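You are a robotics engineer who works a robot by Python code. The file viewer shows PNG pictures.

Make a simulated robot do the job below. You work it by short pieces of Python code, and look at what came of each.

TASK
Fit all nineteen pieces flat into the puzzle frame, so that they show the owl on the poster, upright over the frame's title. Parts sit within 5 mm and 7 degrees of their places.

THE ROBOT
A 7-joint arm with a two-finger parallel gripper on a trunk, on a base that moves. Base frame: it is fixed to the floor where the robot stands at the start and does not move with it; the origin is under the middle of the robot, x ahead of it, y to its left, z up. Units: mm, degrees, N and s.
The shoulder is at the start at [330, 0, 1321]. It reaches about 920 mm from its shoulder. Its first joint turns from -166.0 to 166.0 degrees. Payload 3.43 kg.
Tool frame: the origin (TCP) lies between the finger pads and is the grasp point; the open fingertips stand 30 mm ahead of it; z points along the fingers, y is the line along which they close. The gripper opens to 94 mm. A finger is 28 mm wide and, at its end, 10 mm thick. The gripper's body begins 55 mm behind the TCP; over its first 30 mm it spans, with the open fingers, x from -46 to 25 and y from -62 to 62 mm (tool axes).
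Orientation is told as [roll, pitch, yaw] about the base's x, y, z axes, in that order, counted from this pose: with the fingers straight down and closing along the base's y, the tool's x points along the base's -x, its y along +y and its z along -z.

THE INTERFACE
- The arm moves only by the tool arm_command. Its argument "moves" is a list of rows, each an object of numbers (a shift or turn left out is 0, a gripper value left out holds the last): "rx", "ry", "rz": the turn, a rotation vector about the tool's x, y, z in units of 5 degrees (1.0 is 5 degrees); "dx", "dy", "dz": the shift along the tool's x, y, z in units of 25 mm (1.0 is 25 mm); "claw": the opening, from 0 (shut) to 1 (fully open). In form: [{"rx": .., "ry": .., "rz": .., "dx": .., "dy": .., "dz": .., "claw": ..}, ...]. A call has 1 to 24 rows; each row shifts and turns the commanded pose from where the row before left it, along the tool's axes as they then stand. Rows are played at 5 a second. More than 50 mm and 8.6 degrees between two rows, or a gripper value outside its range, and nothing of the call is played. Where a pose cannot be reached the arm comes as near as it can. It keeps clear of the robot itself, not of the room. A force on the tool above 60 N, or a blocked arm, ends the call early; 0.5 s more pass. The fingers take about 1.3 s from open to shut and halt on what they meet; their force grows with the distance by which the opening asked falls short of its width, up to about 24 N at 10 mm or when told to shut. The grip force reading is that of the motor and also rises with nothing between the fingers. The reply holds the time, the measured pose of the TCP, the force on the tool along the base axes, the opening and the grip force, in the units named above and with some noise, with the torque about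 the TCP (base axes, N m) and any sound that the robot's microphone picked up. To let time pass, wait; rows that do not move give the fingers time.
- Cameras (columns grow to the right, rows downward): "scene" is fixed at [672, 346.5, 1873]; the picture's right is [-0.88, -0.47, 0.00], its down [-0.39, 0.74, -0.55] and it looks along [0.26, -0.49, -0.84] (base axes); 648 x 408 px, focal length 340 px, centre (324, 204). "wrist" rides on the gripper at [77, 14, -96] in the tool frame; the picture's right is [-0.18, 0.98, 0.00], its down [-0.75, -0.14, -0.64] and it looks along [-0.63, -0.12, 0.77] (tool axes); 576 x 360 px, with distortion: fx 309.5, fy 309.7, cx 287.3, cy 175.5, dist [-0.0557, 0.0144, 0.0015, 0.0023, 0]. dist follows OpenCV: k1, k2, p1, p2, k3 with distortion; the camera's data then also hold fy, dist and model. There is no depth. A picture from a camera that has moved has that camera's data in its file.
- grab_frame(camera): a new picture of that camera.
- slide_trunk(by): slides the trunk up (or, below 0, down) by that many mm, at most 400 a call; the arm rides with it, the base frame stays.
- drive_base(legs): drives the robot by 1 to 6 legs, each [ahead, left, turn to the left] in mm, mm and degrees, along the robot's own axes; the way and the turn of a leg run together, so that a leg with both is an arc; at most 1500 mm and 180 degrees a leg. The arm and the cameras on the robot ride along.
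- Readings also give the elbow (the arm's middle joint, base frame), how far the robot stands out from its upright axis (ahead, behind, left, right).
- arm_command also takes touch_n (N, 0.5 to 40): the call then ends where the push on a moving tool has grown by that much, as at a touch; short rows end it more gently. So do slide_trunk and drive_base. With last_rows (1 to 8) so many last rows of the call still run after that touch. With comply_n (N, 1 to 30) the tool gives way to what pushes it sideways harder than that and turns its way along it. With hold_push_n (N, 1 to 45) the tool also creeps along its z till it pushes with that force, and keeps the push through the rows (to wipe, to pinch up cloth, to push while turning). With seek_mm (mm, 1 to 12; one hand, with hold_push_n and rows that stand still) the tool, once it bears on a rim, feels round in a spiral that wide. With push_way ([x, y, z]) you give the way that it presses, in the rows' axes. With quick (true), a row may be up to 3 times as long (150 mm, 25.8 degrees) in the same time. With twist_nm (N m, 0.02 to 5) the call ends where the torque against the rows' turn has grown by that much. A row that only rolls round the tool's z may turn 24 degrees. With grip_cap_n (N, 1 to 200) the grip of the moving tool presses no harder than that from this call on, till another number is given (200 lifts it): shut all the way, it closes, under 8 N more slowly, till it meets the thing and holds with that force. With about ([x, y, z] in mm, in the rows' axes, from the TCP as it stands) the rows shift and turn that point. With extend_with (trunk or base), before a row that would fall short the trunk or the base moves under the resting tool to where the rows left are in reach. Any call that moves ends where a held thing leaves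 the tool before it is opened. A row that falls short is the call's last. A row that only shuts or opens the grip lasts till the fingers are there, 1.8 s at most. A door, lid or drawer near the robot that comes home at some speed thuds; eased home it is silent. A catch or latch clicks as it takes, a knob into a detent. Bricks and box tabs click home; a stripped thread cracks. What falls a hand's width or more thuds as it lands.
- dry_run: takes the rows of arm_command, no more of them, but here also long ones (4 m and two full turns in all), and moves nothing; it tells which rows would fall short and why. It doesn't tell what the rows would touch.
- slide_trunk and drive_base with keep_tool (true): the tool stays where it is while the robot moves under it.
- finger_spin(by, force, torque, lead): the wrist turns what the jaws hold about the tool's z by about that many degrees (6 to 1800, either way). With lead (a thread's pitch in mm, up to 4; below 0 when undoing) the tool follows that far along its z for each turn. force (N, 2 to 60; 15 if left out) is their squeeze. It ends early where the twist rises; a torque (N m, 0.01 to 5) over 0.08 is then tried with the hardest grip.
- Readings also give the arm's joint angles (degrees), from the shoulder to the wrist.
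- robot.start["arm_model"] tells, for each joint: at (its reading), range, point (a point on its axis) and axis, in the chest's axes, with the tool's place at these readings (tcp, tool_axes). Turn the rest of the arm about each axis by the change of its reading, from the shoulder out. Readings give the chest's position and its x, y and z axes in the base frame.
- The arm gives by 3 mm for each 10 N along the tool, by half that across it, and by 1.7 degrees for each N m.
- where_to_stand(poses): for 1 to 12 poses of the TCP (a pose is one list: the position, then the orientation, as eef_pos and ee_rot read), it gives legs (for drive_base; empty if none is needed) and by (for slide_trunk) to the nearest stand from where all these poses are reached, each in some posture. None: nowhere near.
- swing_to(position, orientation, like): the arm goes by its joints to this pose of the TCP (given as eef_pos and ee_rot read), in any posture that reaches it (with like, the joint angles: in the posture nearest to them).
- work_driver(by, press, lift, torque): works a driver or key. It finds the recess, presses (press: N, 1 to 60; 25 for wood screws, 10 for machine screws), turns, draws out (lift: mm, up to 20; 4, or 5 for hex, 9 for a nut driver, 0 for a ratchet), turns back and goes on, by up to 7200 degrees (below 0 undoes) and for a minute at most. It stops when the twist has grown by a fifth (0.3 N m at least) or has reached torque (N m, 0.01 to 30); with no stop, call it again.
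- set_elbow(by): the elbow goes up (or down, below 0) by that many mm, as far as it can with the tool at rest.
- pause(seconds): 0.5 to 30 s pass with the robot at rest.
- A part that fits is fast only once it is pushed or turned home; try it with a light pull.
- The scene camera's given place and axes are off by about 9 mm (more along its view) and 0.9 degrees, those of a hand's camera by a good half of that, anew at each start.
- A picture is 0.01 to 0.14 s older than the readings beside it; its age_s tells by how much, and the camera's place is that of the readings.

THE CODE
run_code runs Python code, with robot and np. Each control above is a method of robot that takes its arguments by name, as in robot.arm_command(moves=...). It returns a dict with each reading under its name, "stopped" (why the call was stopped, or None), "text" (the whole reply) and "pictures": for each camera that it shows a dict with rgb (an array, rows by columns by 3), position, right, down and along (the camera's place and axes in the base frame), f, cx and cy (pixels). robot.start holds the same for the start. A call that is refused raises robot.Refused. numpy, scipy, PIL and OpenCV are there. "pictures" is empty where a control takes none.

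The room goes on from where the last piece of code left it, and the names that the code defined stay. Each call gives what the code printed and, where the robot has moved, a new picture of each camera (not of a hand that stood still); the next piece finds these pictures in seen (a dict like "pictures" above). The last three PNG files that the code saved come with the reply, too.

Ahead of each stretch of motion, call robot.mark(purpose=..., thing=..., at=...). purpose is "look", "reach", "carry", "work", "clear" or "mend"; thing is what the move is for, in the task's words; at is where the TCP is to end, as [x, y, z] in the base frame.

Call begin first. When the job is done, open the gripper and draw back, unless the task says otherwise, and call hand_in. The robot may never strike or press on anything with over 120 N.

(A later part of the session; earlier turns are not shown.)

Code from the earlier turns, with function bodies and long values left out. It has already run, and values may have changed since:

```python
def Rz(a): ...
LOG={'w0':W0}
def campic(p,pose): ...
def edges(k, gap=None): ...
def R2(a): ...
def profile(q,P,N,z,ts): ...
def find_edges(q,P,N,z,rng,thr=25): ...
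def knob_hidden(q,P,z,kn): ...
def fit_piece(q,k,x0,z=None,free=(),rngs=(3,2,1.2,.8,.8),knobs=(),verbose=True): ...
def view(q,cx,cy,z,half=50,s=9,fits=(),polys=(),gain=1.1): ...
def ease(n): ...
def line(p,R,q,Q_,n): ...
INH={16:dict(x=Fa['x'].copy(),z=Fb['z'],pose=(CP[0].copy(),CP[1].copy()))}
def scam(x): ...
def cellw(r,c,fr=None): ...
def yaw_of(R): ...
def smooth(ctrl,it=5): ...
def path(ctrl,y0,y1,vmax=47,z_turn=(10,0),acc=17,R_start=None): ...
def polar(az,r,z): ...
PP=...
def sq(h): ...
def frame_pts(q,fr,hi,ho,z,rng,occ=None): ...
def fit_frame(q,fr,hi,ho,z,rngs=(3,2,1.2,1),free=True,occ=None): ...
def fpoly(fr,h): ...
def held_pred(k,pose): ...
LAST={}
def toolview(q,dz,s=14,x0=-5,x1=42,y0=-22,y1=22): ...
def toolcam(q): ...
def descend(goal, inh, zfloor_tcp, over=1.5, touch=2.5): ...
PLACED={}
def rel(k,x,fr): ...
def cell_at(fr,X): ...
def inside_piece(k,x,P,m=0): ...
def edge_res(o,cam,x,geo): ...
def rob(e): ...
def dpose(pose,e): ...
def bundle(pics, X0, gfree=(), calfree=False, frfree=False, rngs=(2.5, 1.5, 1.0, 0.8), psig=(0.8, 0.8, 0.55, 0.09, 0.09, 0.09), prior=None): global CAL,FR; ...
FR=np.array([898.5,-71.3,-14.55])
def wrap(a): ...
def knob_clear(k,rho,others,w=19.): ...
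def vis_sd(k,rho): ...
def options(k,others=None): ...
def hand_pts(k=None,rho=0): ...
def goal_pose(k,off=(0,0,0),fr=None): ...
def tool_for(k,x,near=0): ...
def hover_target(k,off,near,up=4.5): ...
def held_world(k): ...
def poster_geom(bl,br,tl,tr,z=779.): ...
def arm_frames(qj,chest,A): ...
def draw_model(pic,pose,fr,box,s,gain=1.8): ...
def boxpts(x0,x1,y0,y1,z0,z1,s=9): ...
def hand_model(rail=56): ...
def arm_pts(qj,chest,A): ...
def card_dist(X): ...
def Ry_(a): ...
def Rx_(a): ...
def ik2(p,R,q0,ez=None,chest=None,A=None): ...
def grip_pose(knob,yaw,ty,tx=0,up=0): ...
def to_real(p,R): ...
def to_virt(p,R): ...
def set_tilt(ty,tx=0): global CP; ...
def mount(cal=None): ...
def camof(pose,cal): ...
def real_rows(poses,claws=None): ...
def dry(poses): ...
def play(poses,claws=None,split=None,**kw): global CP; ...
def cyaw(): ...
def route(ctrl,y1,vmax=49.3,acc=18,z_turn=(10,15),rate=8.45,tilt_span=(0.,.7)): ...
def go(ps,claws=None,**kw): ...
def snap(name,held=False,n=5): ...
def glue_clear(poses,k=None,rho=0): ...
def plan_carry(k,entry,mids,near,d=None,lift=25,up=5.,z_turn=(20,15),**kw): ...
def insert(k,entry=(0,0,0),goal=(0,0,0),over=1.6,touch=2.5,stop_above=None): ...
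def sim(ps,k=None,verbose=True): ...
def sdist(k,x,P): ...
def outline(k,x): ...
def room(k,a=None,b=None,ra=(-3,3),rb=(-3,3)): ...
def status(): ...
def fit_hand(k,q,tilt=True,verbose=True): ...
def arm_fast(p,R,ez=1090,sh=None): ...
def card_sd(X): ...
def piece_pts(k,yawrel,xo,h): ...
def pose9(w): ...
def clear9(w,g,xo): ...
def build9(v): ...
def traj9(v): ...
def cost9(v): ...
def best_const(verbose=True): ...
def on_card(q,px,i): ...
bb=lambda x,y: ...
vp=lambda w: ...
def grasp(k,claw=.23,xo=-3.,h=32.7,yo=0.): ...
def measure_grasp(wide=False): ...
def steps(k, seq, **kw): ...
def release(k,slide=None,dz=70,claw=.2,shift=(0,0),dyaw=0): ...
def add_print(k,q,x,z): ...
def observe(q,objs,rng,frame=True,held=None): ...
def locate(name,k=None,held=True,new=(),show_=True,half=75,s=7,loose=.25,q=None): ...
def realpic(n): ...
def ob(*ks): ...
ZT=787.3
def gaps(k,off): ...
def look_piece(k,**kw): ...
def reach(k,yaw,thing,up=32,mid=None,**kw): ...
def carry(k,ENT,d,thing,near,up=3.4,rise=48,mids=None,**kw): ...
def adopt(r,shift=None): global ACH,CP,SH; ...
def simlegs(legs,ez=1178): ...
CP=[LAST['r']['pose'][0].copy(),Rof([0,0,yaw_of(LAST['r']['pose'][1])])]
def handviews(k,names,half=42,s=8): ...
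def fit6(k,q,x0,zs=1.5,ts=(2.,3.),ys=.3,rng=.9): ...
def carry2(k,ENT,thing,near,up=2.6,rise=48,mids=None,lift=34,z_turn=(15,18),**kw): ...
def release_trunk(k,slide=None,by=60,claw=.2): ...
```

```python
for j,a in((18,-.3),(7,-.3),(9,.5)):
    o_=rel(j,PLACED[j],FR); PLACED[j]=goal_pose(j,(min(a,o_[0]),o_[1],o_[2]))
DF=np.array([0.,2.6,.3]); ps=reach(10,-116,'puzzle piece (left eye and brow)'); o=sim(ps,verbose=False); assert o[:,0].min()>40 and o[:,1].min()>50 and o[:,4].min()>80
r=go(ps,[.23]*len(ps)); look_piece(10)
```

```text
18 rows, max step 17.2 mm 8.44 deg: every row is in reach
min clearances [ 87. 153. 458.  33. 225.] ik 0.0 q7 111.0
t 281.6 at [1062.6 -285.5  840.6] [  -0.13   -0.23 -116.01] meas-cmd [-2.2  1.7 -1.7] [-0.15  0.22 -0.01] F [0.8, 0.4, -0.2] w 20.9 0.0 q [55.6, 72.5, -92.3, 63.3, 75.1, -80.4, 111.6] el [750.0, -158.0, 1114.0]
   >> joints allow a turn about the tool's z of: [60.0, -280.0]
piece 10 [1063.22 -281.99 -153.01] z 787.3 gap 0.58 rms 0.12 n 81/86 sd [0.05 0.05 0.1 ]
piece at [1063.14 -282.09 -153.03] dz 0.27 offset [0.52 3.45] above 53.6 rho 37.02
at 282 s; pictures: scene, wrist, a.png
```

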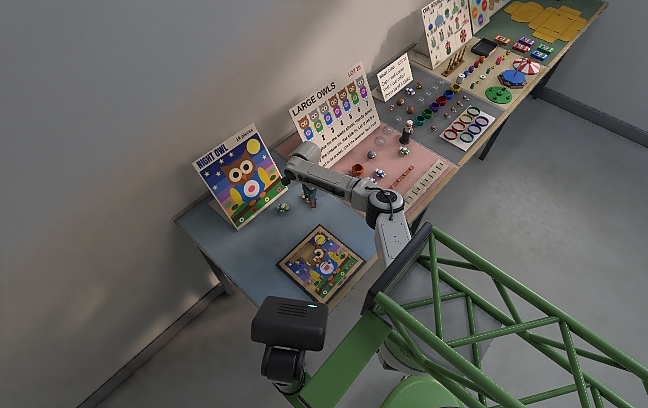

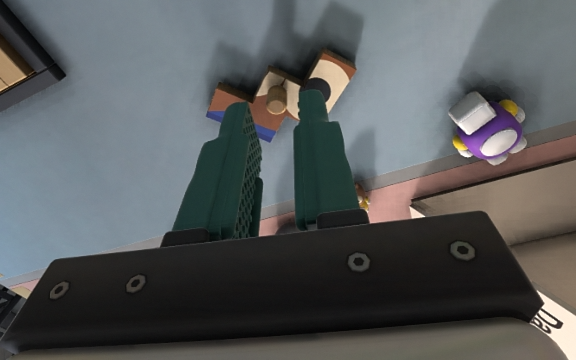

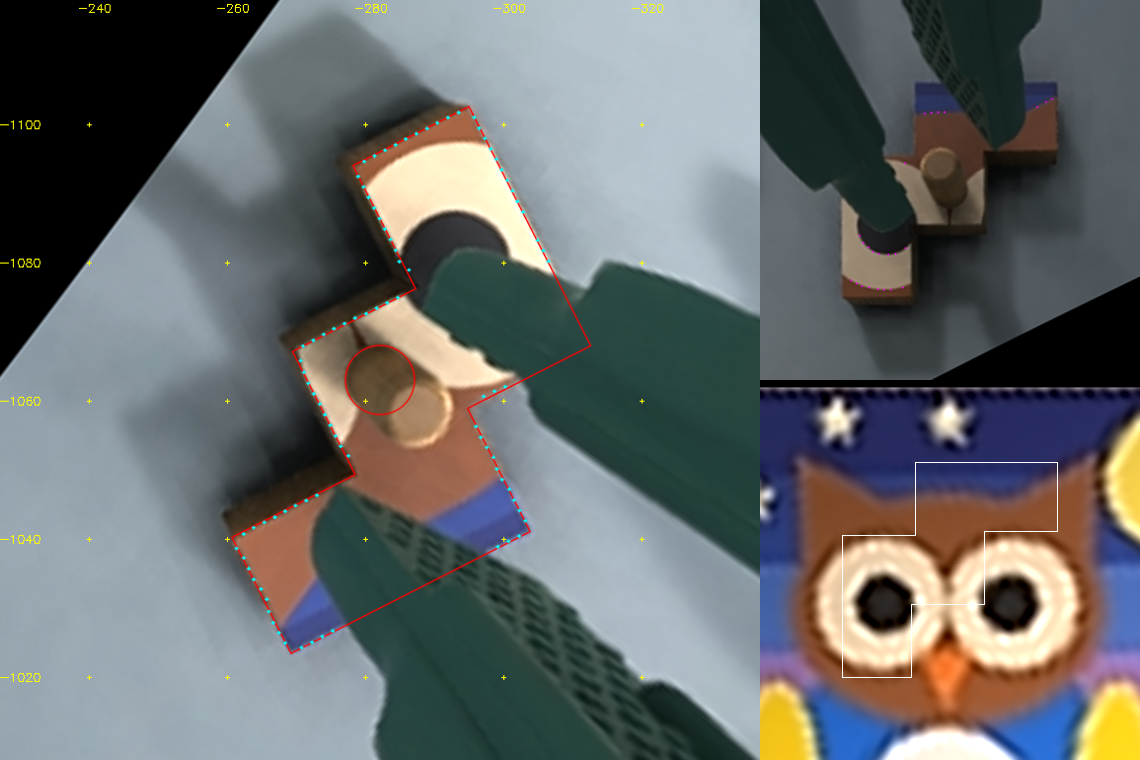

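```python
r=grasp(10,xo=-4); ENT=room(10,a=2.0); print(gaps(10,(2,.6,0)))
```

```text
t 283.9 at [1062.  -285.2  822.2] [  -0.18   -0.22 -116.19] meas-cmd [-1.6  2.2  0.8] [-0.12  0.26 -0.2 ] F [0.1, 0.3, 0.7] w 9.2 23.8 q [55.0, 70.9, -92.5, 61.3, 74.1, -79.0, 110.8] el [752.0, -155.0, 1100.0]
   >> mean force: [-0.39, 0.0, 0.05]
   >> joints allow a turn about the tool's z of: [60.0, -280.0]
piece 10 [ -4.3   -0.21 -36.48] z -34.3 gap 0.58 rms 0.10 n 45/53 sd [0.06 0.06 0.12]
in hand [ -4.3   -0.21 -36.48  34.32] expected yaw -37.02 heights [32.7  34.93 34.62]
best entry [ 2.    0.62 -0.  ] gap 0.65 {15: 0.68, 18: 0.69, 1: 3.05, 0: 0.65}
{'wall': 18.882, 16: 41.156, 15: 0.697, 17: 21.986, 18: 0.675, 7: 22.942, 6: 42.882, 14: 23.509, 8: 48.725, 11: 4.237, 13: 22.429, 1: 3.028, 0: 0.67}
at 284 s; pictures: scene, wrist, a.png
```

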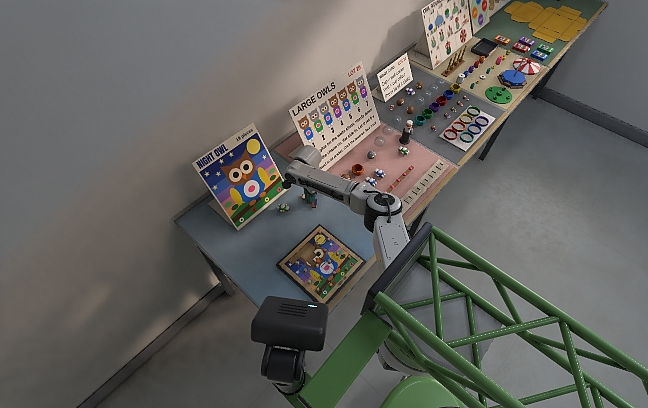

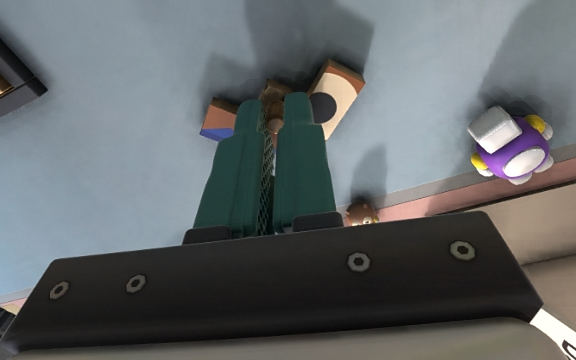

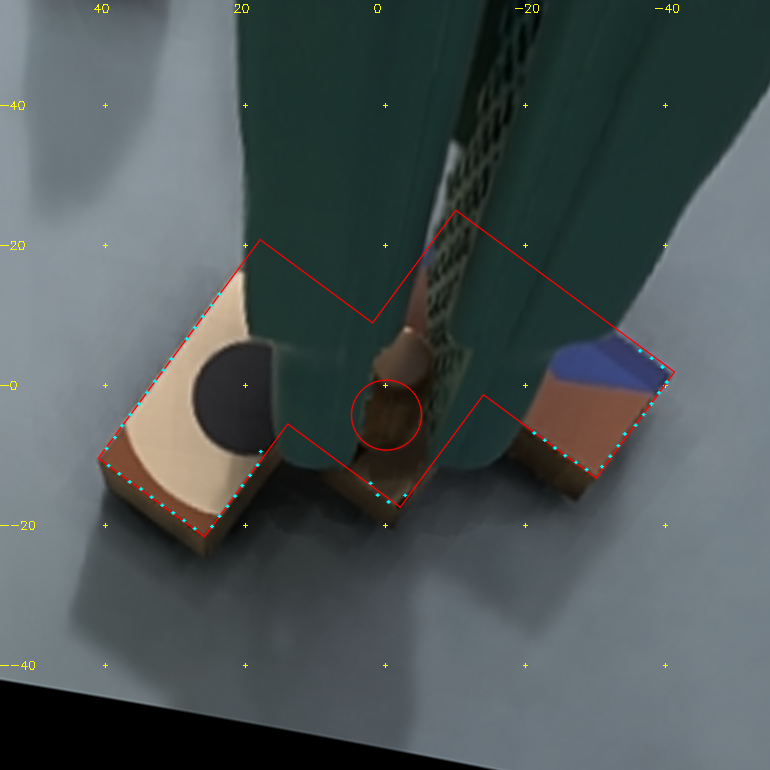

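```python
DF=np.array([0.,1.45,.5]); ENT=(1.8,.6,0); ps=carry2(10,ENT,'puzzle piece (left eye and brow)',22,up=2.8); o=sim(ps,10,verbose=False); assert o[:,0].min()>40 and o[:,1].min()>50
r=go(ps,split=LAST['split']); locate('h10',10,half=60,s=9,loose=.5)
```

```text
27 rows, max step 13.3 mm 8.02 deg: every row is in reach
min clearances [ 67. 150. 457.  12. 216.] ik 0.0 q7 16.0 yaw 22 27 22
t 288.8 at [942.2 -78.  846. ] [-0.14  0.07 21.96] meas-cmd [-1.1  2.6 -0.1] [-0.15  0.01 -0.01] F [0.9, 0.2, -0.2] w 9.2 23.8 q [74.9, 79.2, -113.6, 123.2, 67.4, -77.0, 17.5] el [636.0, -205.0, 1142.0]
   >> joints allow a turn about the tool's z of: [170.0, -200.0]
t 290.1 at [942.  -78.3 838. ] [-0.07  0.04 21.94] meas-cmd [-1.3  2.3  0.9] [-0.08  0.01 -0.03] F [-1.1, 0.0, -0.5] w 9.2 24.0 q [74.9, 78.4, -114.4, 122.5, 66.4, -76.6, 17.4] el [636.0, -203.0, 1135.0]
   >> joints allow a turn about the tool's z of: [180.0, -200.0]
located [942.36 -79.12 837.91] [-0.1   0.01 21.98] shift [ 0.33 -0.85 -0.08] sd [0.11 0.13 0.06] vs cmd [-0.96  1.49  0.83] [-0.1  -0.03  0.  ]
   piece 16 n 88 [-0.36  0.64  0.04] was [-0.12  0.93  0.04] sd [0.15 0.11 0.23]
   piece 15 n 131 [-0.93  0.65  0.29] was [-1.14  0.51  0.1 ] sd [0.12 0.09 0.13]
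   piece 18 n 103 [-0.06  0.89  0.12] was [-0.3   0.73 -0.04] sd [0.11 0.12 0.18]
   piece 11 n 48 [-1.16 -0.06 -0.08] was [-1.25  0.08 -0.28] sd [0.15 0.14 0.35]
   piece 0 n 85 [-1.38  0.72  0.25] was [-1.59  0.67  0.4 ] sd [0.14 0.11 0.24]
   in hand now [ -4.58  -0.19 -36.58] 6dof [ -4.53  -0.24 -36.57  34.4    0.12  -1.18] was [ -4.3   -0.21 -36.48  34.32]
   held piece vs slot [0.89 0.34 0.  ] top above placed tops 11.1
at 290 s; pictures: scene, wrist, a.png
```

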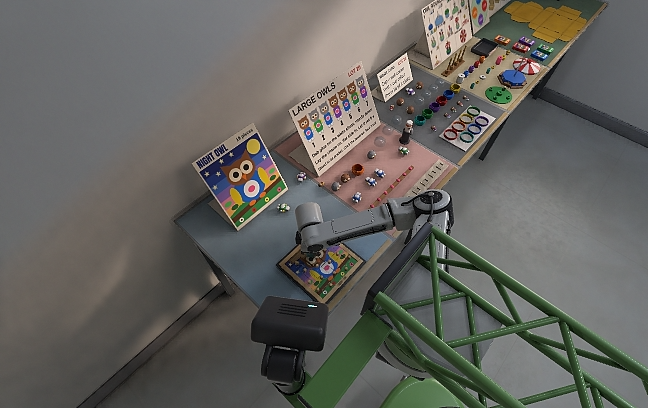

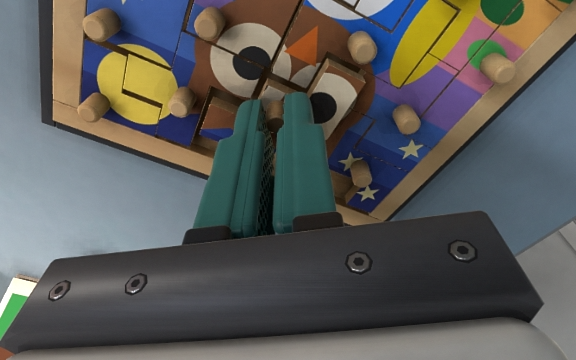

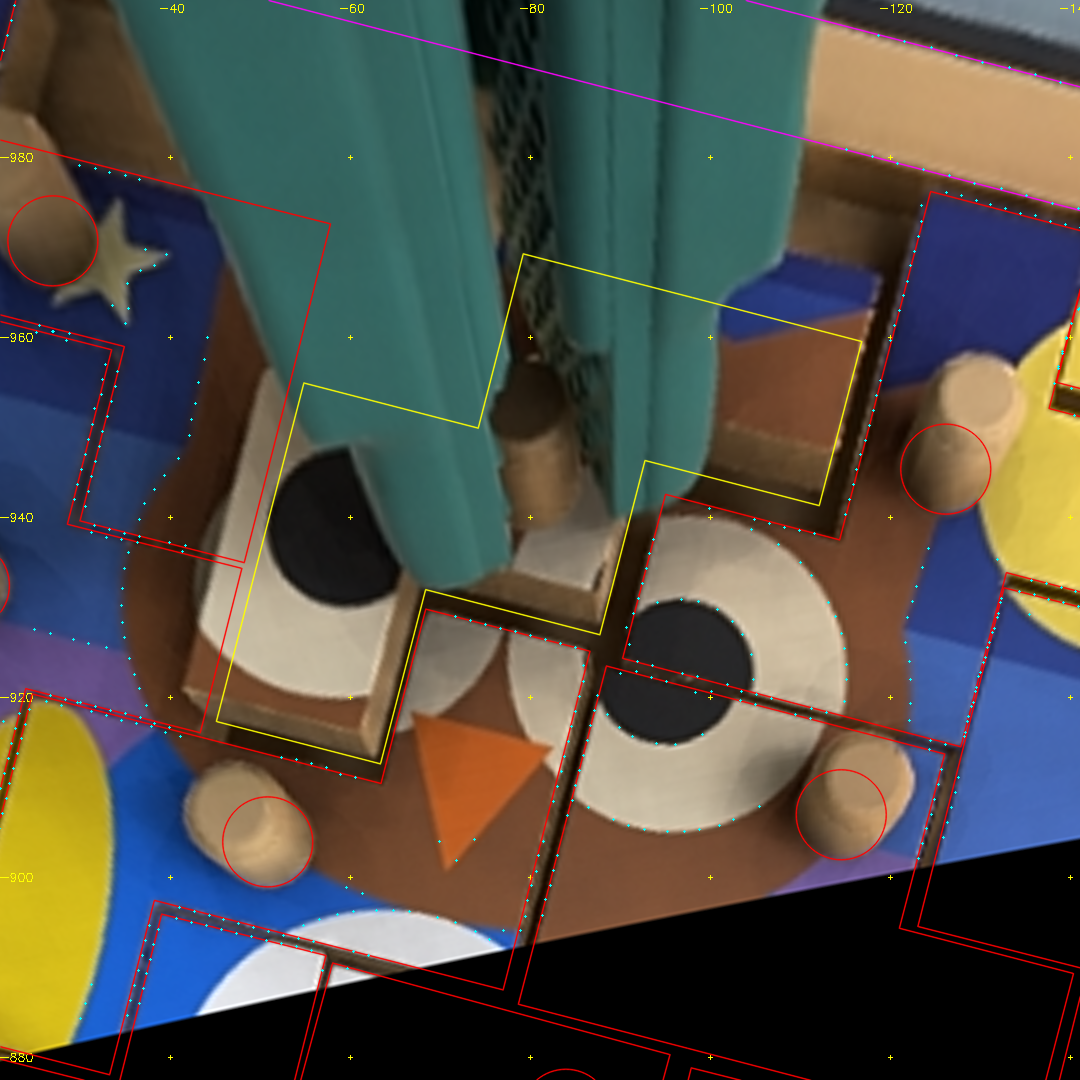

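```python
INH[10][:3]=[-4.48,-.2,-36.55]; print(rel(10,held_world(10),FR),gaps(10,(1.,.65,0)))
r=steps(10,[(1.0,.62,0,10.5),(1.0,.62,0,9.6),(1.0,.62,0,8.6),(1.0,.62,0,7.5),(1.0,.62,0,6.1),(.6,.55,0,4.2),(-.3,.4,0,2.2),(-.9,.3,0,1),(-.9,.3,0,0),(-.9,.3,0,-.8),(-.9,.3,0,-1.6)],touch_n=2.5); locate('d10',10,half=60,s=9,loose=.5)
```

```text
[ 0.73813746  0.24016125 -0.06363455] {'wall': 19.882, 16: 40.816, 15: 0.762, 17: 22.072, 18: 0.501, 7: 21.87, 6: 41.882, 14: 22.51, 8: 48.263, 11: 3.419, 13: 22.424, 1: 2.818, 0: 0.745}
t 292.8 at [940.8 -79.  826.5] [-0.12 -0.04 21.92] meas-cmd [-0.9  1.2  2.1] [-0.1  -0.09 -0.12] F [-0.2, 1.2, 0.0] w 9.2 23.7 q [75.0, 77.4, -115.5, 121.7, 65.1, -76.0, 17.0] el [632.0, -197.0, 1126.0]
   >> joints allow a turn about the tool's z of: [180.0, -200.0]
STOPPED stopped in row 11: the force on the tool changed by as much as was asked; the commanded po (of 11)
located [941.17 -79.61 827.11] [-0.15 -0.04 21.95] shift [ 0.33 -0.63  0.65] sd [0.11 0.12 0.06] vs cmd [-0.6   0.59  0.65] [-0.12 -0.09 -0.09]
   piece 18 n 120 [-0.14  0.42 -0.11] was [-0.06  0.89  0.12] sd [0.12 0.11 0.13]
   in hand now [ -4.68  -0.03 -36.33] 6dof [ -4.76  -0.   -36.3   34.19  -0.11  -0.21] was [ -4.48  -0.2  -36.55  34.32]
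   held piece vs slot [-0.26 -0.53 -0.09] top above placed tops 0.3
at 293 s; pictures: scene, wrist, a.png
```

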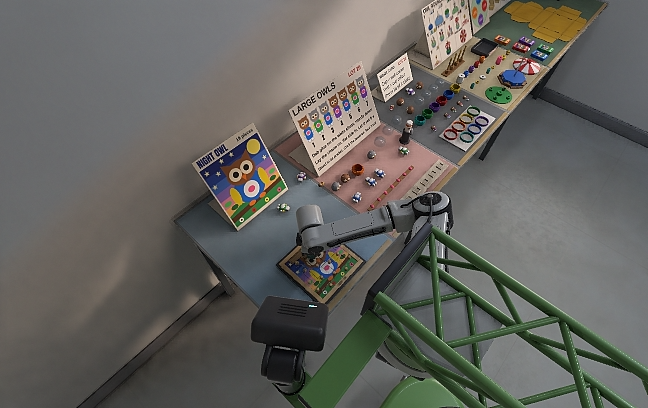

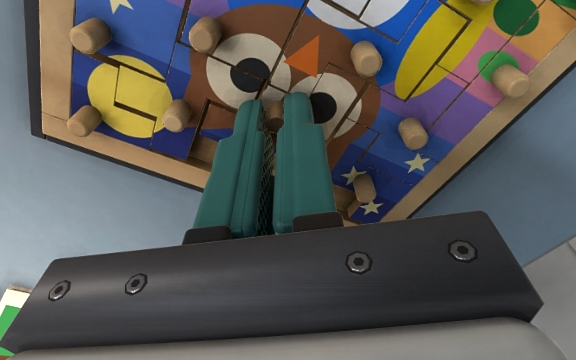

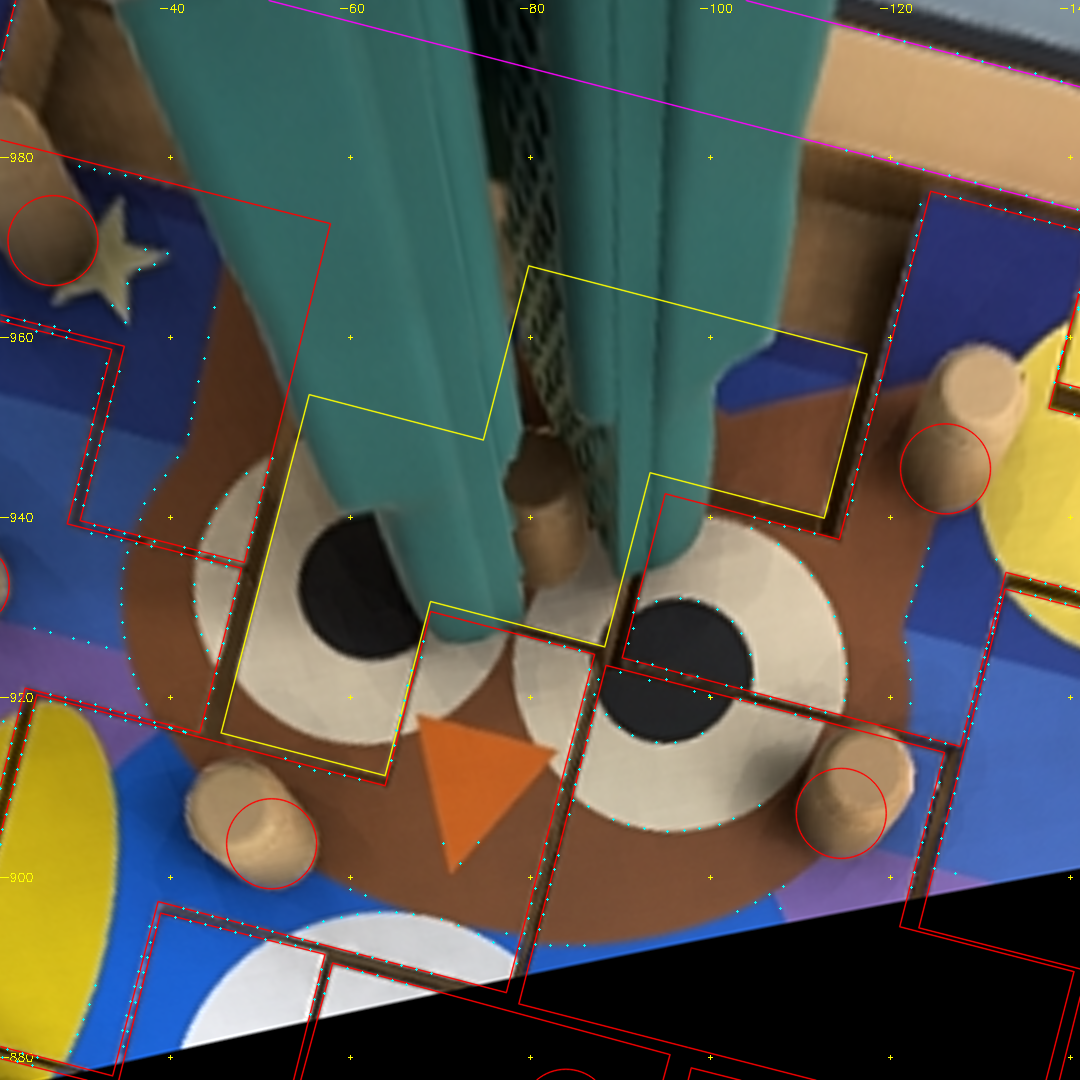

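```python
INH[10][:3]=[-4.6,-.1,-36.4]
r=release_trunk(10,slide=(-.75,0,0),by=58); locate('v10',10,held=False,new=(10,),loose=.5,half=90,s=6); status(); print(room(5)); print(PP[5],PP[4])
```

```text
t 294.8 at [940.7 -78.  831.1] [-0.2  -0.09 21.9 ] meas-cmd [-0.4  2.   1. ] [-0.15 -0.16 -0.14] F [0.2, 0.1, 0.0] w 19.1 0.0 q [74.9, 77.7, -115.1, 122.0, 65.5, -76.3, 17.2] el [634.0, -199.0, 1129.0]
   >> joints allow a turn about the tool's z of: [180.0, -200.0]
pose [940.9 -77.7 889.1] [-0.13  0.01 22.06] SH [ 591.5  157.7 1281.1] q [74.8, 77.6, -115.2, 121.8, 65.5, -76.2, 17.2] elbow [633.5, -198.4, 1185.1]
located [942.12 -79.03 888.21] [-0.09  0.02 22.01] shift [ 1.18 -1.33 -0.85] sd [0.16 0.18 0.09] vs cmd [1.07 0.98 0.15] [-0.09 -0.01 -0.03]
   piece 16 n 73 [-0.33  0.6   0.29] was [-0.26  0.65  0.  ] sd [0.15 0.18 0.33]
   piece 18 n 67 [-0.09  0.25 -0.39] was [-0.14  0.42 -0.11] sd [0.18 0.15 0.31]
   piece 10 n 130 [-0.66  0.1   0.09] was [-1.17 -0.52  0.06] sd [0.08 0.12 0.15]
{16: [-0.3, 0.6, 0.3], 15: [-1.0, 0.7, 0.3], 17: [0.7, -0.4, -0.2], 18: [-0.1, 0.2, -0.4], 7: [-0.3, 0.7, 0.4], 9: [0.5, 0.6, -0.0], 12: [-0.2, 0.9, -0.3], 6: [-0.2, 1.7, -0.5], 14: [-1.0, 1.2, -0.7], 3: [-0.6, 2.2, 0.1], 2: [-0.5, 1.8, 0.0], 8: [-1.8, -0.5, 0.4], 11: [-1.1, -0.0, 0.1], 13: [-1.6, -0.8, 0.2], 1: [-1.1, -1.6, -0.2], 0: [-1.4, 0.7, 0.2], 10: [-0.7, 0.1, 0.1]}
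best entry [-0.25  0.38 -0.  ] gap 1.03 {'wall': 1.13, 0: 1.07, 10: 1.03}
(np.float64(-0.25), np.float64(0.38), np.float64(-2.220446049250313e-16))
(np.float64(877.8300419047281), np.float64(146.65023066145537), np.float64(-12.586232958398078)) (856.6, 89.84, -99.0)
at 296 s; pictures: scene, wrist, a.png
```

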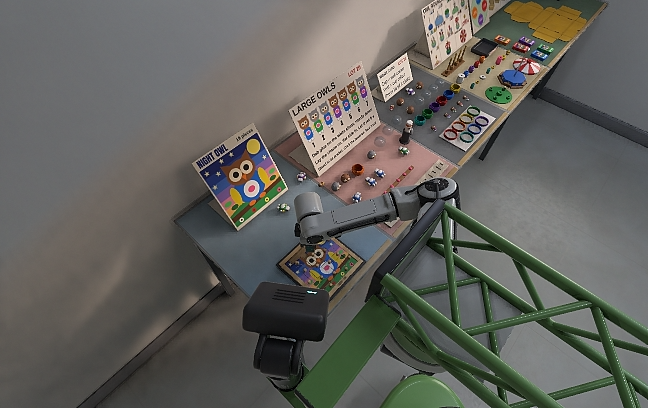

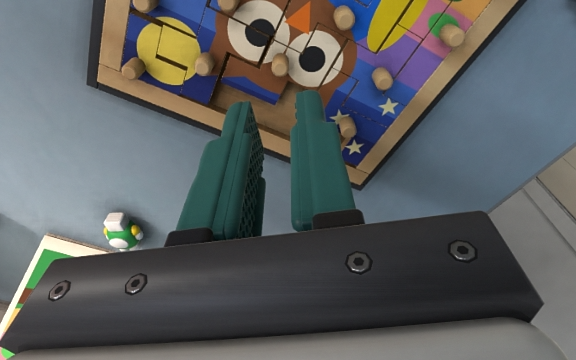

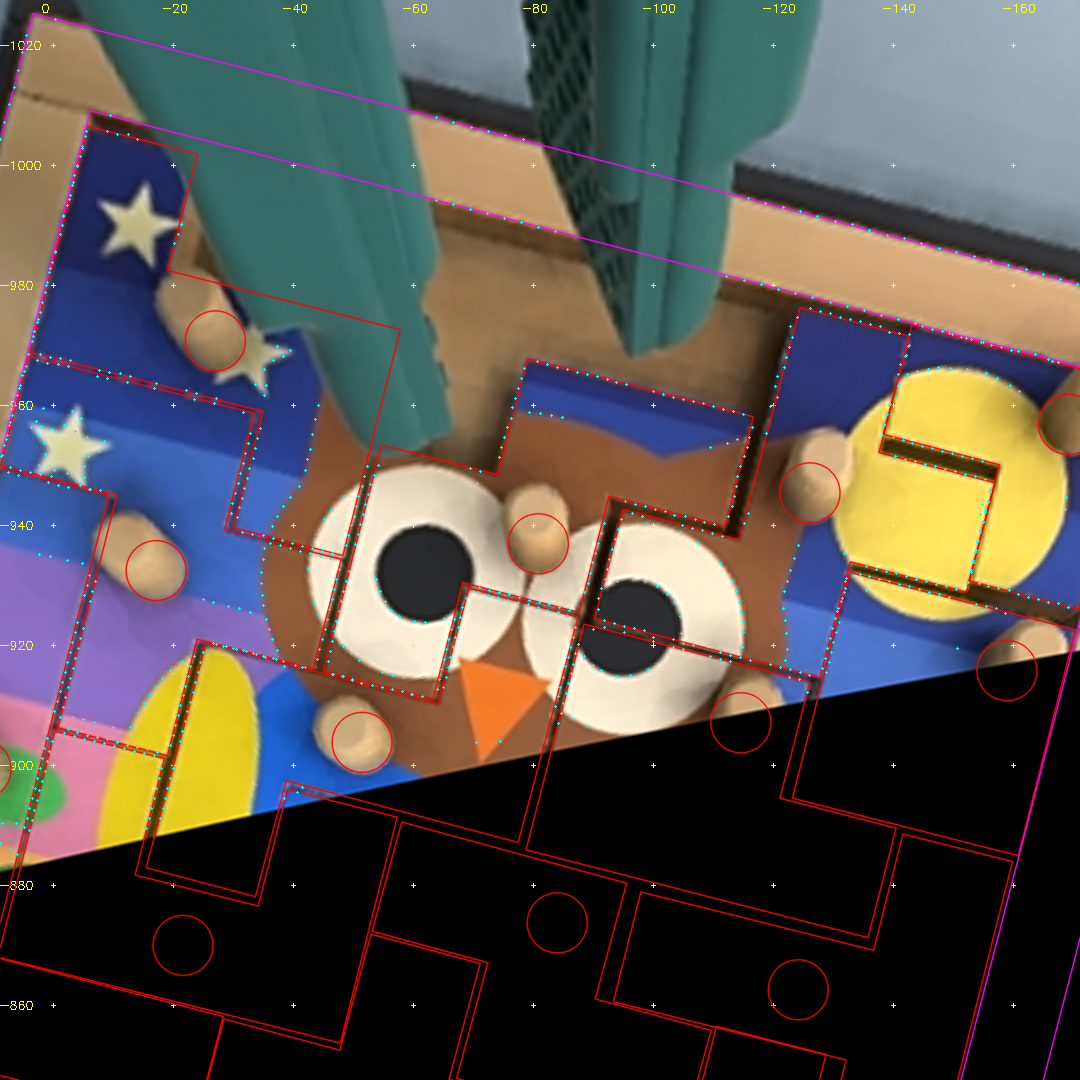

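```python
DF=np.array([0.,1.8,.3]); ps=reach(5,-48,'puzzle piece (top edge with star and ear)'); o=sim(ps)
assert o[:,5].max()<1 and o[:,4].min()>70
r=go(ps,[.23]*len(ps)); look_piece(5)
```

```text
12 rows, max step 23.2 mm 7.61 deg: every row is in reach
min clearances [269. 341. 588.  33. 135.] ik 0.0 q7 106.0
hand-card  269  282  295  307  319  327  335  344  354  364  365  361
 arm-card  341  352  362  372  382  392  402  412  422  431  430  425
     glue  601  600  599  594  590  588  590  596  607  616  621  622
 hand low   79   80   81   81   81   80   77   74   70   63   45   33
  arm low  271  272  273  264  244  222  198  175  154  140  136  135
       ik    0    0    0    0    0    0    0    0    0    0    0    0
       q7   23   33   44   54   64   73   82   91   99  105  106  106
  elbow z 1181 1165 1151 1134 1115 1093 1070 1046 1024 1010 1004 1003
t 299.0 at [879.6 144.1 841.8] [ -0.15  -0.11 -47.9 ] meas-cmd [-0.2  1.5 -0.5] [-0.18  0.04  0.1 ] F [0.1, 0.6, -0.1] w 22.0 0.1 q [69.8, 50.4, -127.0, 136.8, 38.5, -98.6, 110.8] el [653.0, -108.0, 1028.0]
   >> joints allow a turn about the tool's z of: [80.0, -320.0]
piece 5 [877.82 145.94 -12.46] z 787.3 gap 0.58 rms 0.10 n 57/68 sd [0.05 0.07 0.15]
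piece at [877.78 146.04 -12.46] dz -0.27 offset [-1.83  1.96] above 54.2 rho -35.43
at 299 s; pictures: scene, wrist, a.png
```

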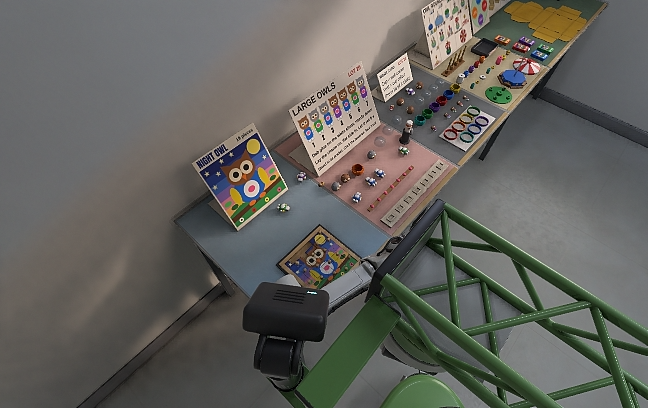

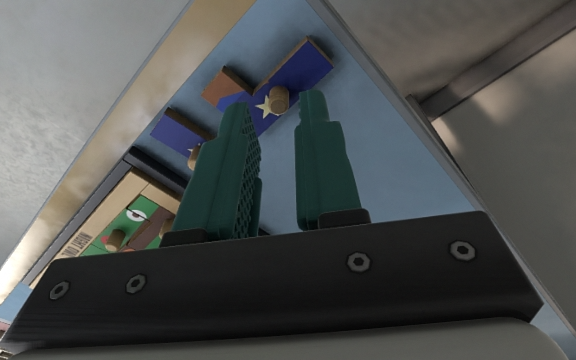

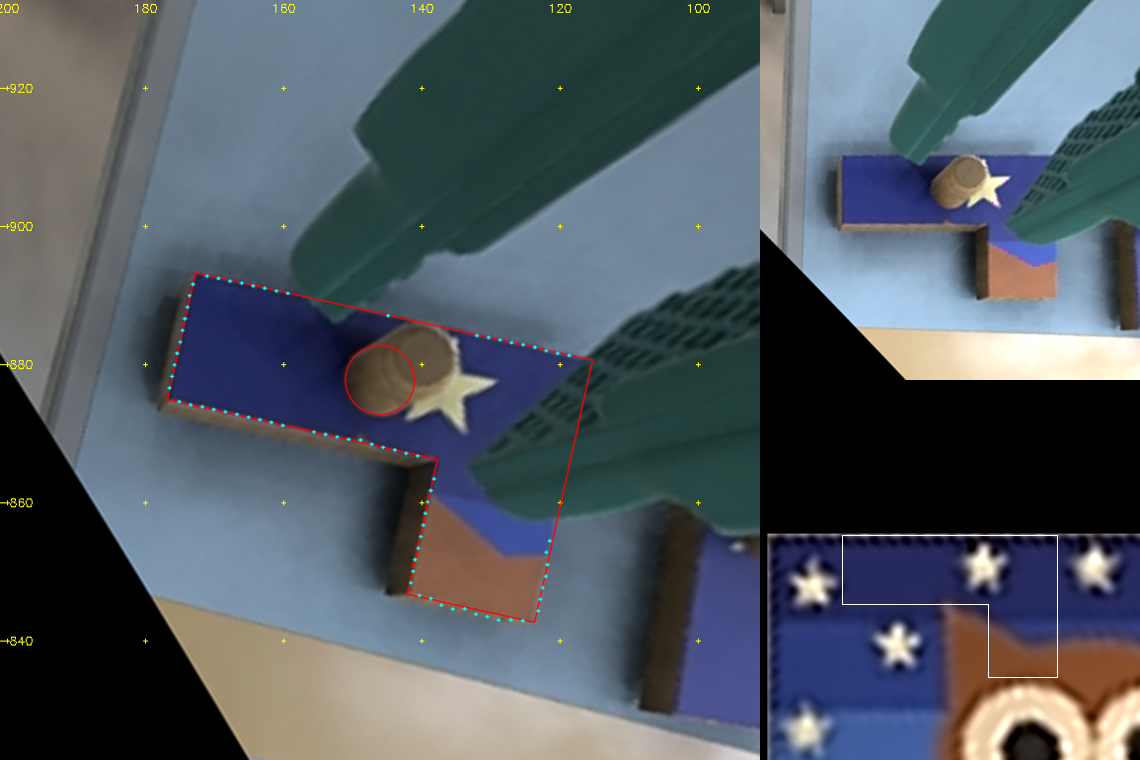

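```python
r=grasp(5,xo=-4); ENT=room(5); print(gaps(5,(-.25,.4,0)))
```

```text
t 301.2 at [880.3 141.5 820.5] [ -0.14  -0.17 -47.97] meas-cmd [-0.4 -0.1 -0.3] [-0.22 -0.01  0.03] F [0.7, -0.4, 0.6] w 8.9 24.3 q [70.4, 49.9, -129.1, 133.7, 36.6, -95.7, 109.5] el [647.0, -104.0, 1024.0]
   >> mean force: [0.17, -0.02, 0.52]
   >> joints allow a turn about the tool's z of: [100.0, -320.0]
piece 5 [-4.85 -0.04 35.46] z -33.0 gap 0.58 rms 0.09 n 41/48 sd [0.07 0.08 0.19]
in hand [-4.85 -0.04 35.46 32.96] expected yaw 35.43 heights [32.7  33.18 32.99]
best entry [-0.25  0.38 -0.  ] gap 1.03 {'wall': 1.13, 0: 1.07, 10: 1.03}
{'wall': 1.132, 16: 40.861, 15: 21.278, 18: 20.763, 11: 30.509, 1: 22.845, 0: 1.054, 10: 1.054}
at 301 s; pictures: scene, wrist, a.png
```

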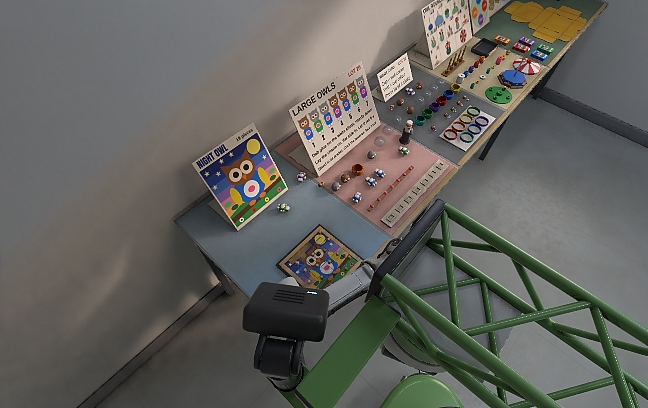

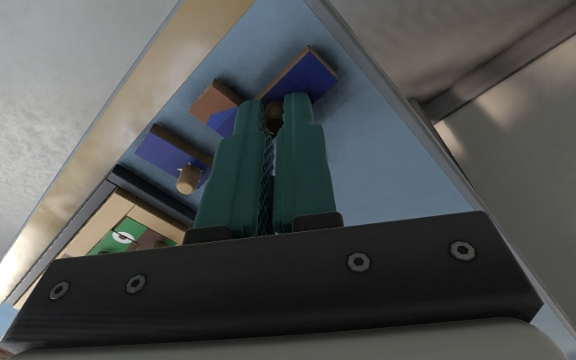

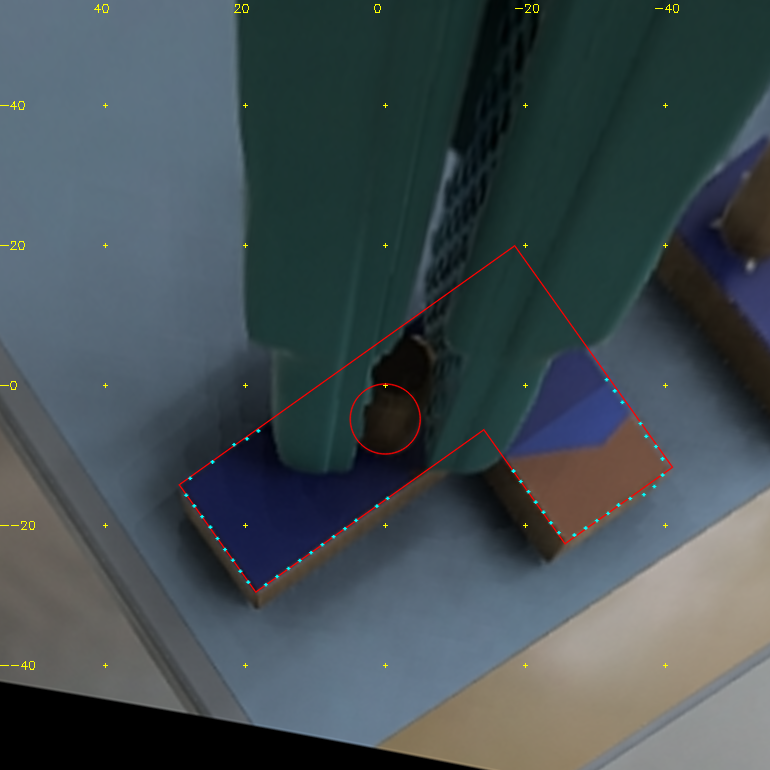

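```python
def knobcheck(ps,k):
    I=INH[k]; e=np.array([I[:2]+R2(I[2])@(a+(b-a)*t) for a,b,n in edges(k) for t in np.linspace(0,1,8)]); K=np.array([x[:2] for x in PLACED.values()]+[PP[j][:2] for j in (4,) if j!=k and j not in PLACED]); out=[]
    P=[CP]+list(ps)
    for (p0,R0_),(p1,R1) in zip(P[:-1],P[1:]):
        m=99
        for t in(.25,.5,.75,1):
            p=p0+(p1-p0)*t; X=p[:2]+e@R2(yaw_of(R1)).T; h=p[2]-I[3]-8-806; d=np.linalg.norm(X[:,None]-K[None],axis=2).min()-5; m=min(m,np.hypot(max(d,0),max(h,0)))
        out.append(round(m))
    print('knob clearance',out); return min(out)
DF=np.array([0.2,1.3,.4]); ENT=(-.25,.38,0); ps=carry2(5,ENT,'puzzle piece (top edge with star and ear)',-50,up=2.8); assert knobcheck(ps,5)>=4
r=go(ps,split=LAST['split']); locate('h5',5,half=60,s=9,loose=.3)
```

```text
14 rows, max step 38.8 mm 0.47 deg: every row is in reach
min clearances [208. 274. 587.  12. 157.] ik 0.0 q7 82.0 yaw -50 14 9
knob clearance [24, 15, 13, 28, 33, 33, 28, 12, 7, 7, 7, 7, 7, 7]
t 304.1 at [988.6 -55.  835.6] [ -0.19  -0.32 -50.01] meas-cmd [-0.5  2.  -0.2] [-0.37 -0.06 -0.04] F [-0.6, 0.1, 0.2] w 8.9 23.7 q [69.9, 58.7, -106.8, 110.2, 54.7, -87.2, 82.3] el [660.0, -147.0, 1079.0]
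   >> joints allow a turn about the tool's z of: [120.0, -270.0]
located [989.53 -55.55 836.29] [ -0.28  -0.33 -49.99] shift [ 0.91 -0.57  0.68] sd [0.11 0.09 0.12] vs cmd [0.45 1.4  0.46] [-0.43  0.01 -0.03]
   piece 11 n 153 [-1.22 -0.02 -0.11] was [-1.1  -0.05  0.11] sd [0.1  0.1  0.11]
   piece 0 n 109 [-1.61  0.59  0.22] was [-1.43  0.69  0.21] sd [0.1  0.1  0.19]
   in hand now [-5.14 -0.47 34.45] 6dof [-5.23 -0.14 35.15 32.83 -0.12  2.  ] was [-4.85 -0.04 35.46 32.96]
   held piece vs slot [ 0.03  0.3  -0.02] top above placed tops 10.8
at 304 s; pictures: scene, wrist, a.png
```

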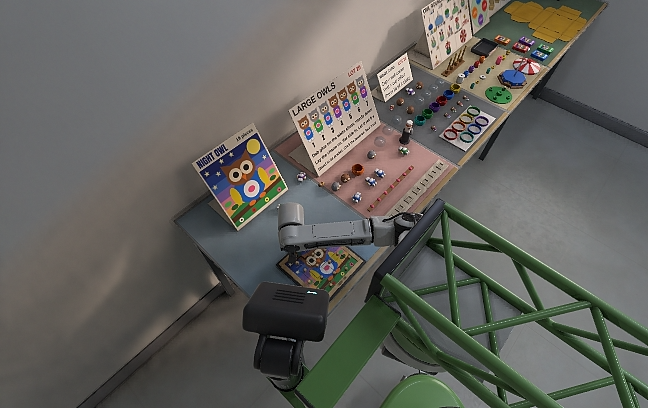

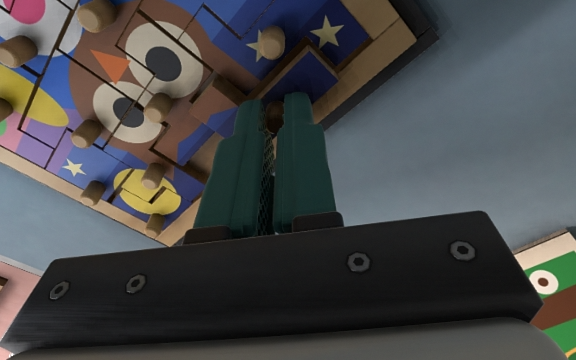

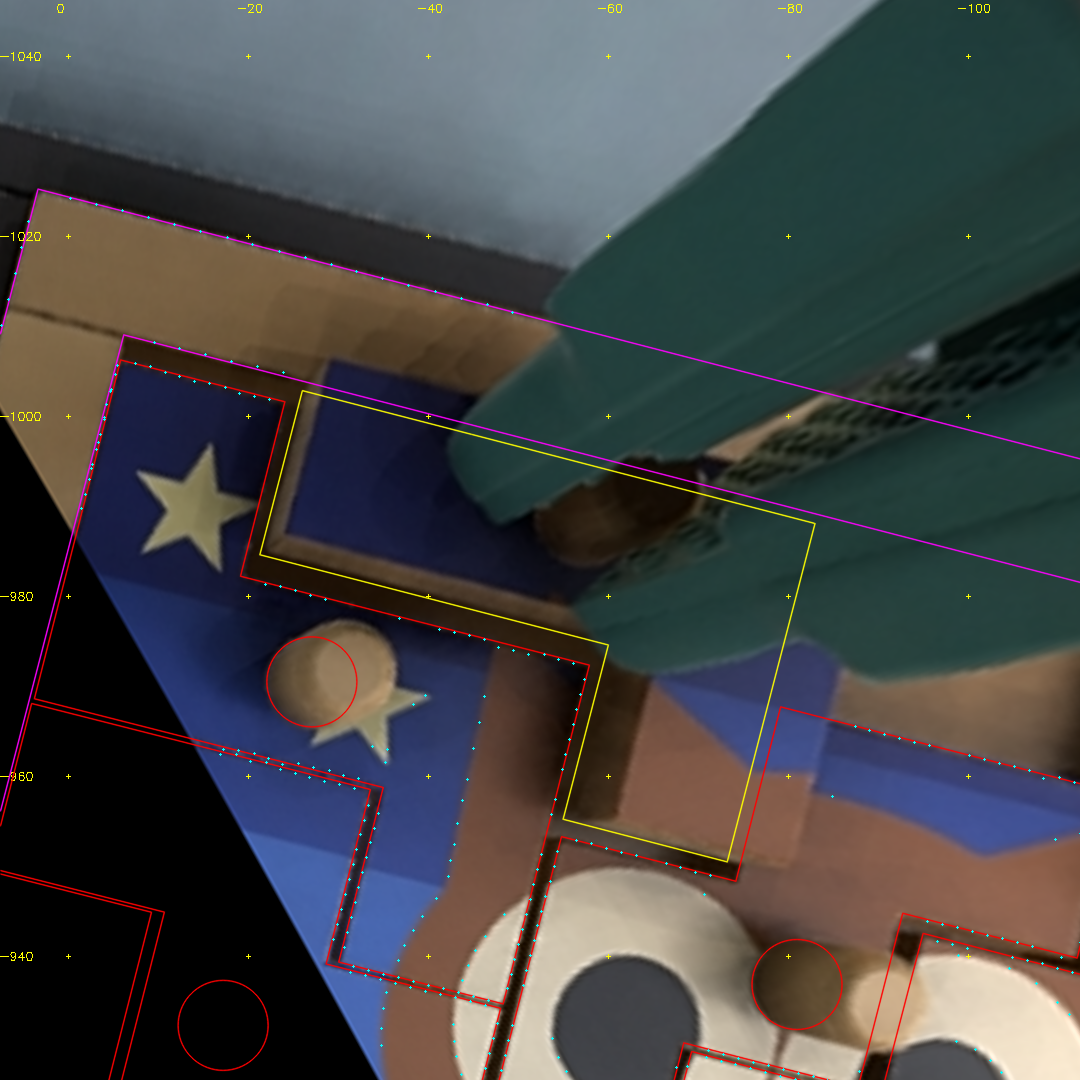

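```python
INH[5][:3]=[-5.1,-.15,35.15]; print(rel(5,held_world(5),FR))
r=steps(5,[(-.3,.35,-.1,10.0),(-.3,.35,-.1,8.8),(-.3,.35,-.1,7.6),(-.3,.35,-.1,6.1),(-.3,.45,0,4.2),(-.3,.7,0,2.2),(-.3,.8,0,1),(-.3,.8,0,0),(-.3,.8,0,-.8),(-.3,.8,0,-1.6)],touch_n=2.5); locate('d5',5,half=60,s=9,loose=.4)
```

```text
[-0.24237712  0.35660395 -0.33411996]
t 306.6 at [989.5 -55.4 825.8] [ -0.21   0.05 -49.83] meas-cmd [0.3 1.3 2.4] [-0.1   0.19 -0.19] F [-1.7, -0.5, 1.9] w 8.9 23.6 q [69.7, 58.0, -107.2, 108.6, 54.3, -86.2, 81.2] el [661.0, -145.0, 1076.0]
   >> joints allow a turn about the tool's z of: [120.0, -270.0]
STOPPED stopped in row 10: the force on the tool changed by as much as was asked; the commanded po (of 10)
located [990.26 -56.09 825.92] [ -0.25   0.03 -49.77] shift [ 0.79 -0.66  0.09] sd [0.1  0.08 0.12] vs cmd [1.11 0.64 0.09] [-0.14  0.22 -0.14]
   in hand now [-4.88  0.07 35.2 ] 6dof [-5.06  0.1  35.36 32.72  0.26  1.  ] was [-5.1  -0.15 35.15 32.96]
   held piece vs slot [ 0.43  0.13 -0.11] top above placed tops 0.5
at 307 s; pictures: scene, wrist, a.png
```

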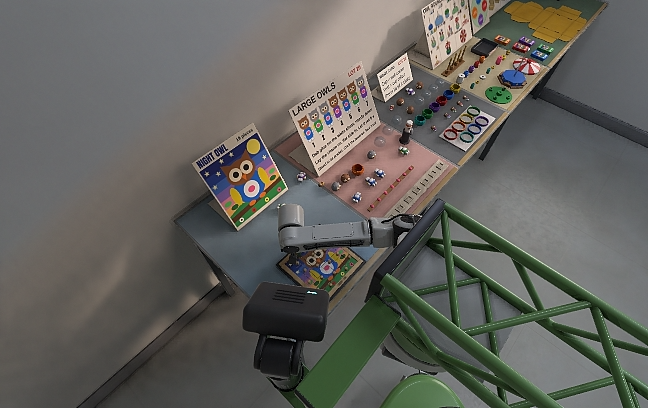

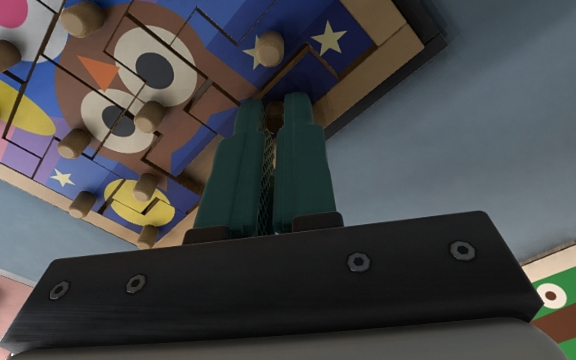

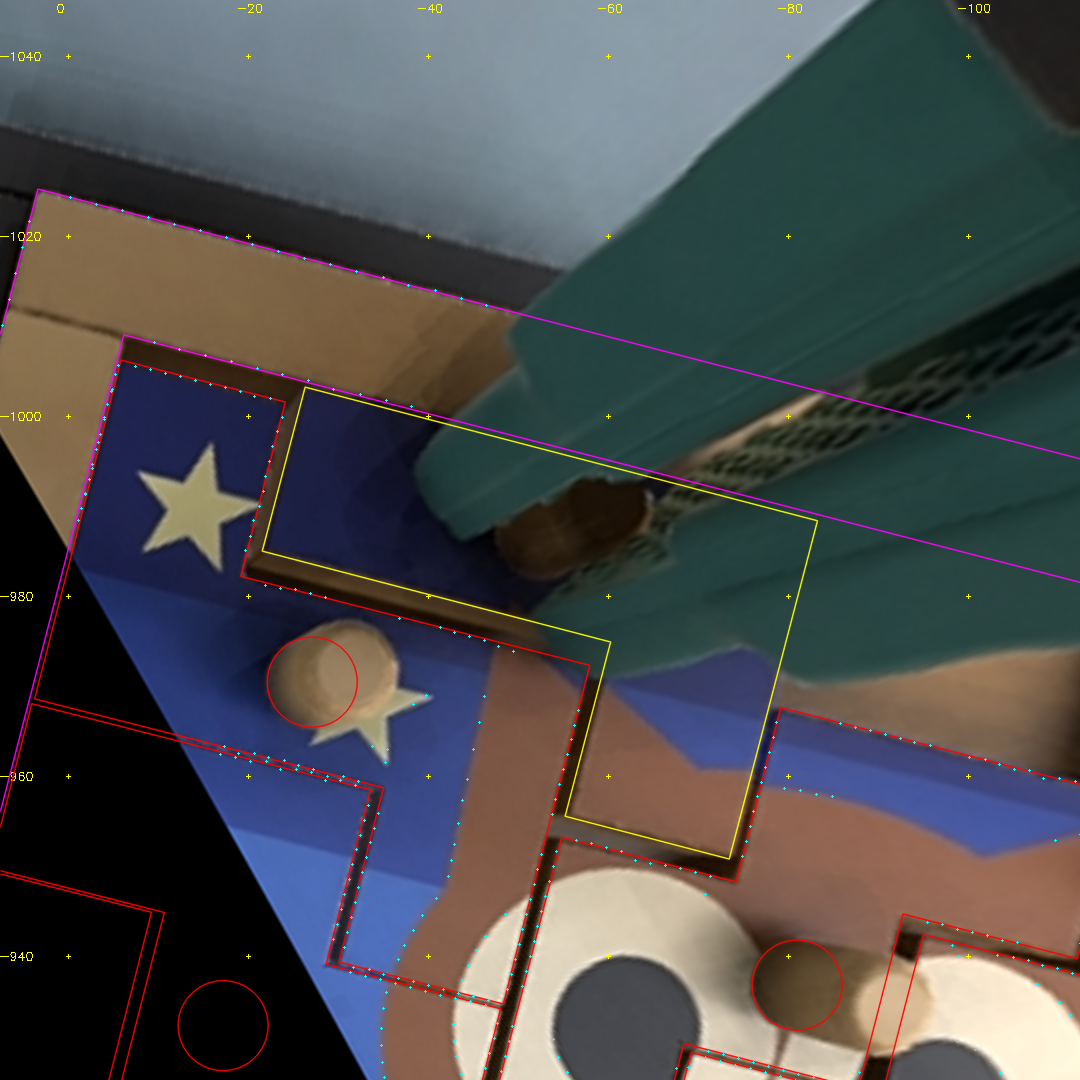

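```python
r=release(5,dz=64,dyaw=3); locate('v5',5,held=False,new=(5,),loose=.4,half=90,s=6); status(); print(room(4))
F4=fit_piece(LOG['p3a'],4,PP[4],z=ZT,rngs=(4,3,2,1.2,.8)); F4b=fit_piece(LOG['p5b'],4,PP[4],z=ZT,rngs=(4,3,2,1.2,.8))
```

```text
t 308.2 at [989.7 -54.4 890. ] [ -0.07  -0.11 -46.7 ] meas-cmd [0.5 2.3 0.2] [-0.13 -0.02 -0.06] F [0.3, -0.2, 0.3] w 19.3 0.1 q [69.9, 62.7, -102.3, 115.8, 60.2, -91.8, 81.4] el [666.0, -160.0, 1106.0]
   >> joints allow a turn about the tool's z of: [110.0, -270.0]
located [990.07 -55.28 890.04] [ -0.1   -0.11 -46.67] shift [ 0.42 -0.89  0.01] sd [0.16 0.19 0.2 ] vs cmd [0.92 1.45 0.22] [-0.15 -0.   -0.04]
   piece 5 n 106 [0.83 0.09 0.01] was [ 0.43  0.13 -0.11] sd [0.12 0.15 0.27]
{16: [-0.3, 0.6, 0.3], 15: [-1.1, 0.6, 0.3], 17: [0.6, -0.6, 0.0], 18: [-0.3, 0.1, -0.1], 7: [-0.3, 0.7, 0.4], 9: [0.5, 0.6, -0.0], 12: [-0.2, 0.9, -0.3], 6: [-0.2, 1.7, -0.5], 14: [-1.1, 1.2, -0.6], 3: [-0.6, 2.2, 0.1], 2: [-0.4, 1.7, -0.0], 8: [-1.7, -0.6, 0.5], 11: [-1.3, -0.1, -0.2], 13: [-1.8, -1.0, 0.1], 1: [-1.1, -1.6, -0.0], 0: [-1.6, 0.6, 0.2], 10: [-0.8, -0.0, 0.2], 5: [0.8, 0.1, 0.0]}
best entry [-0.25 -0.25 -0.  ] gap 1.13 {'wall': 1.13, 1: 2.17, 10: 1.24, 5: 1.14}
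(np.float64(-0.25), np.float64(-0.25), np.float64(-2.220446049250313e-16))
piece 4 [857.38  89.42 -99.08] z 787.3 gap 0.58 rms 0.13 n 38/44 sd [0.08 0.11 0.35]
piece 4 [856.2   88.41 -99.14] z 787.3 gap 0.58 rms 0.12 n 22/30 sd [0.11 0.2  0.58]
at 308 s; pictures: scene, wrist, a.png
```

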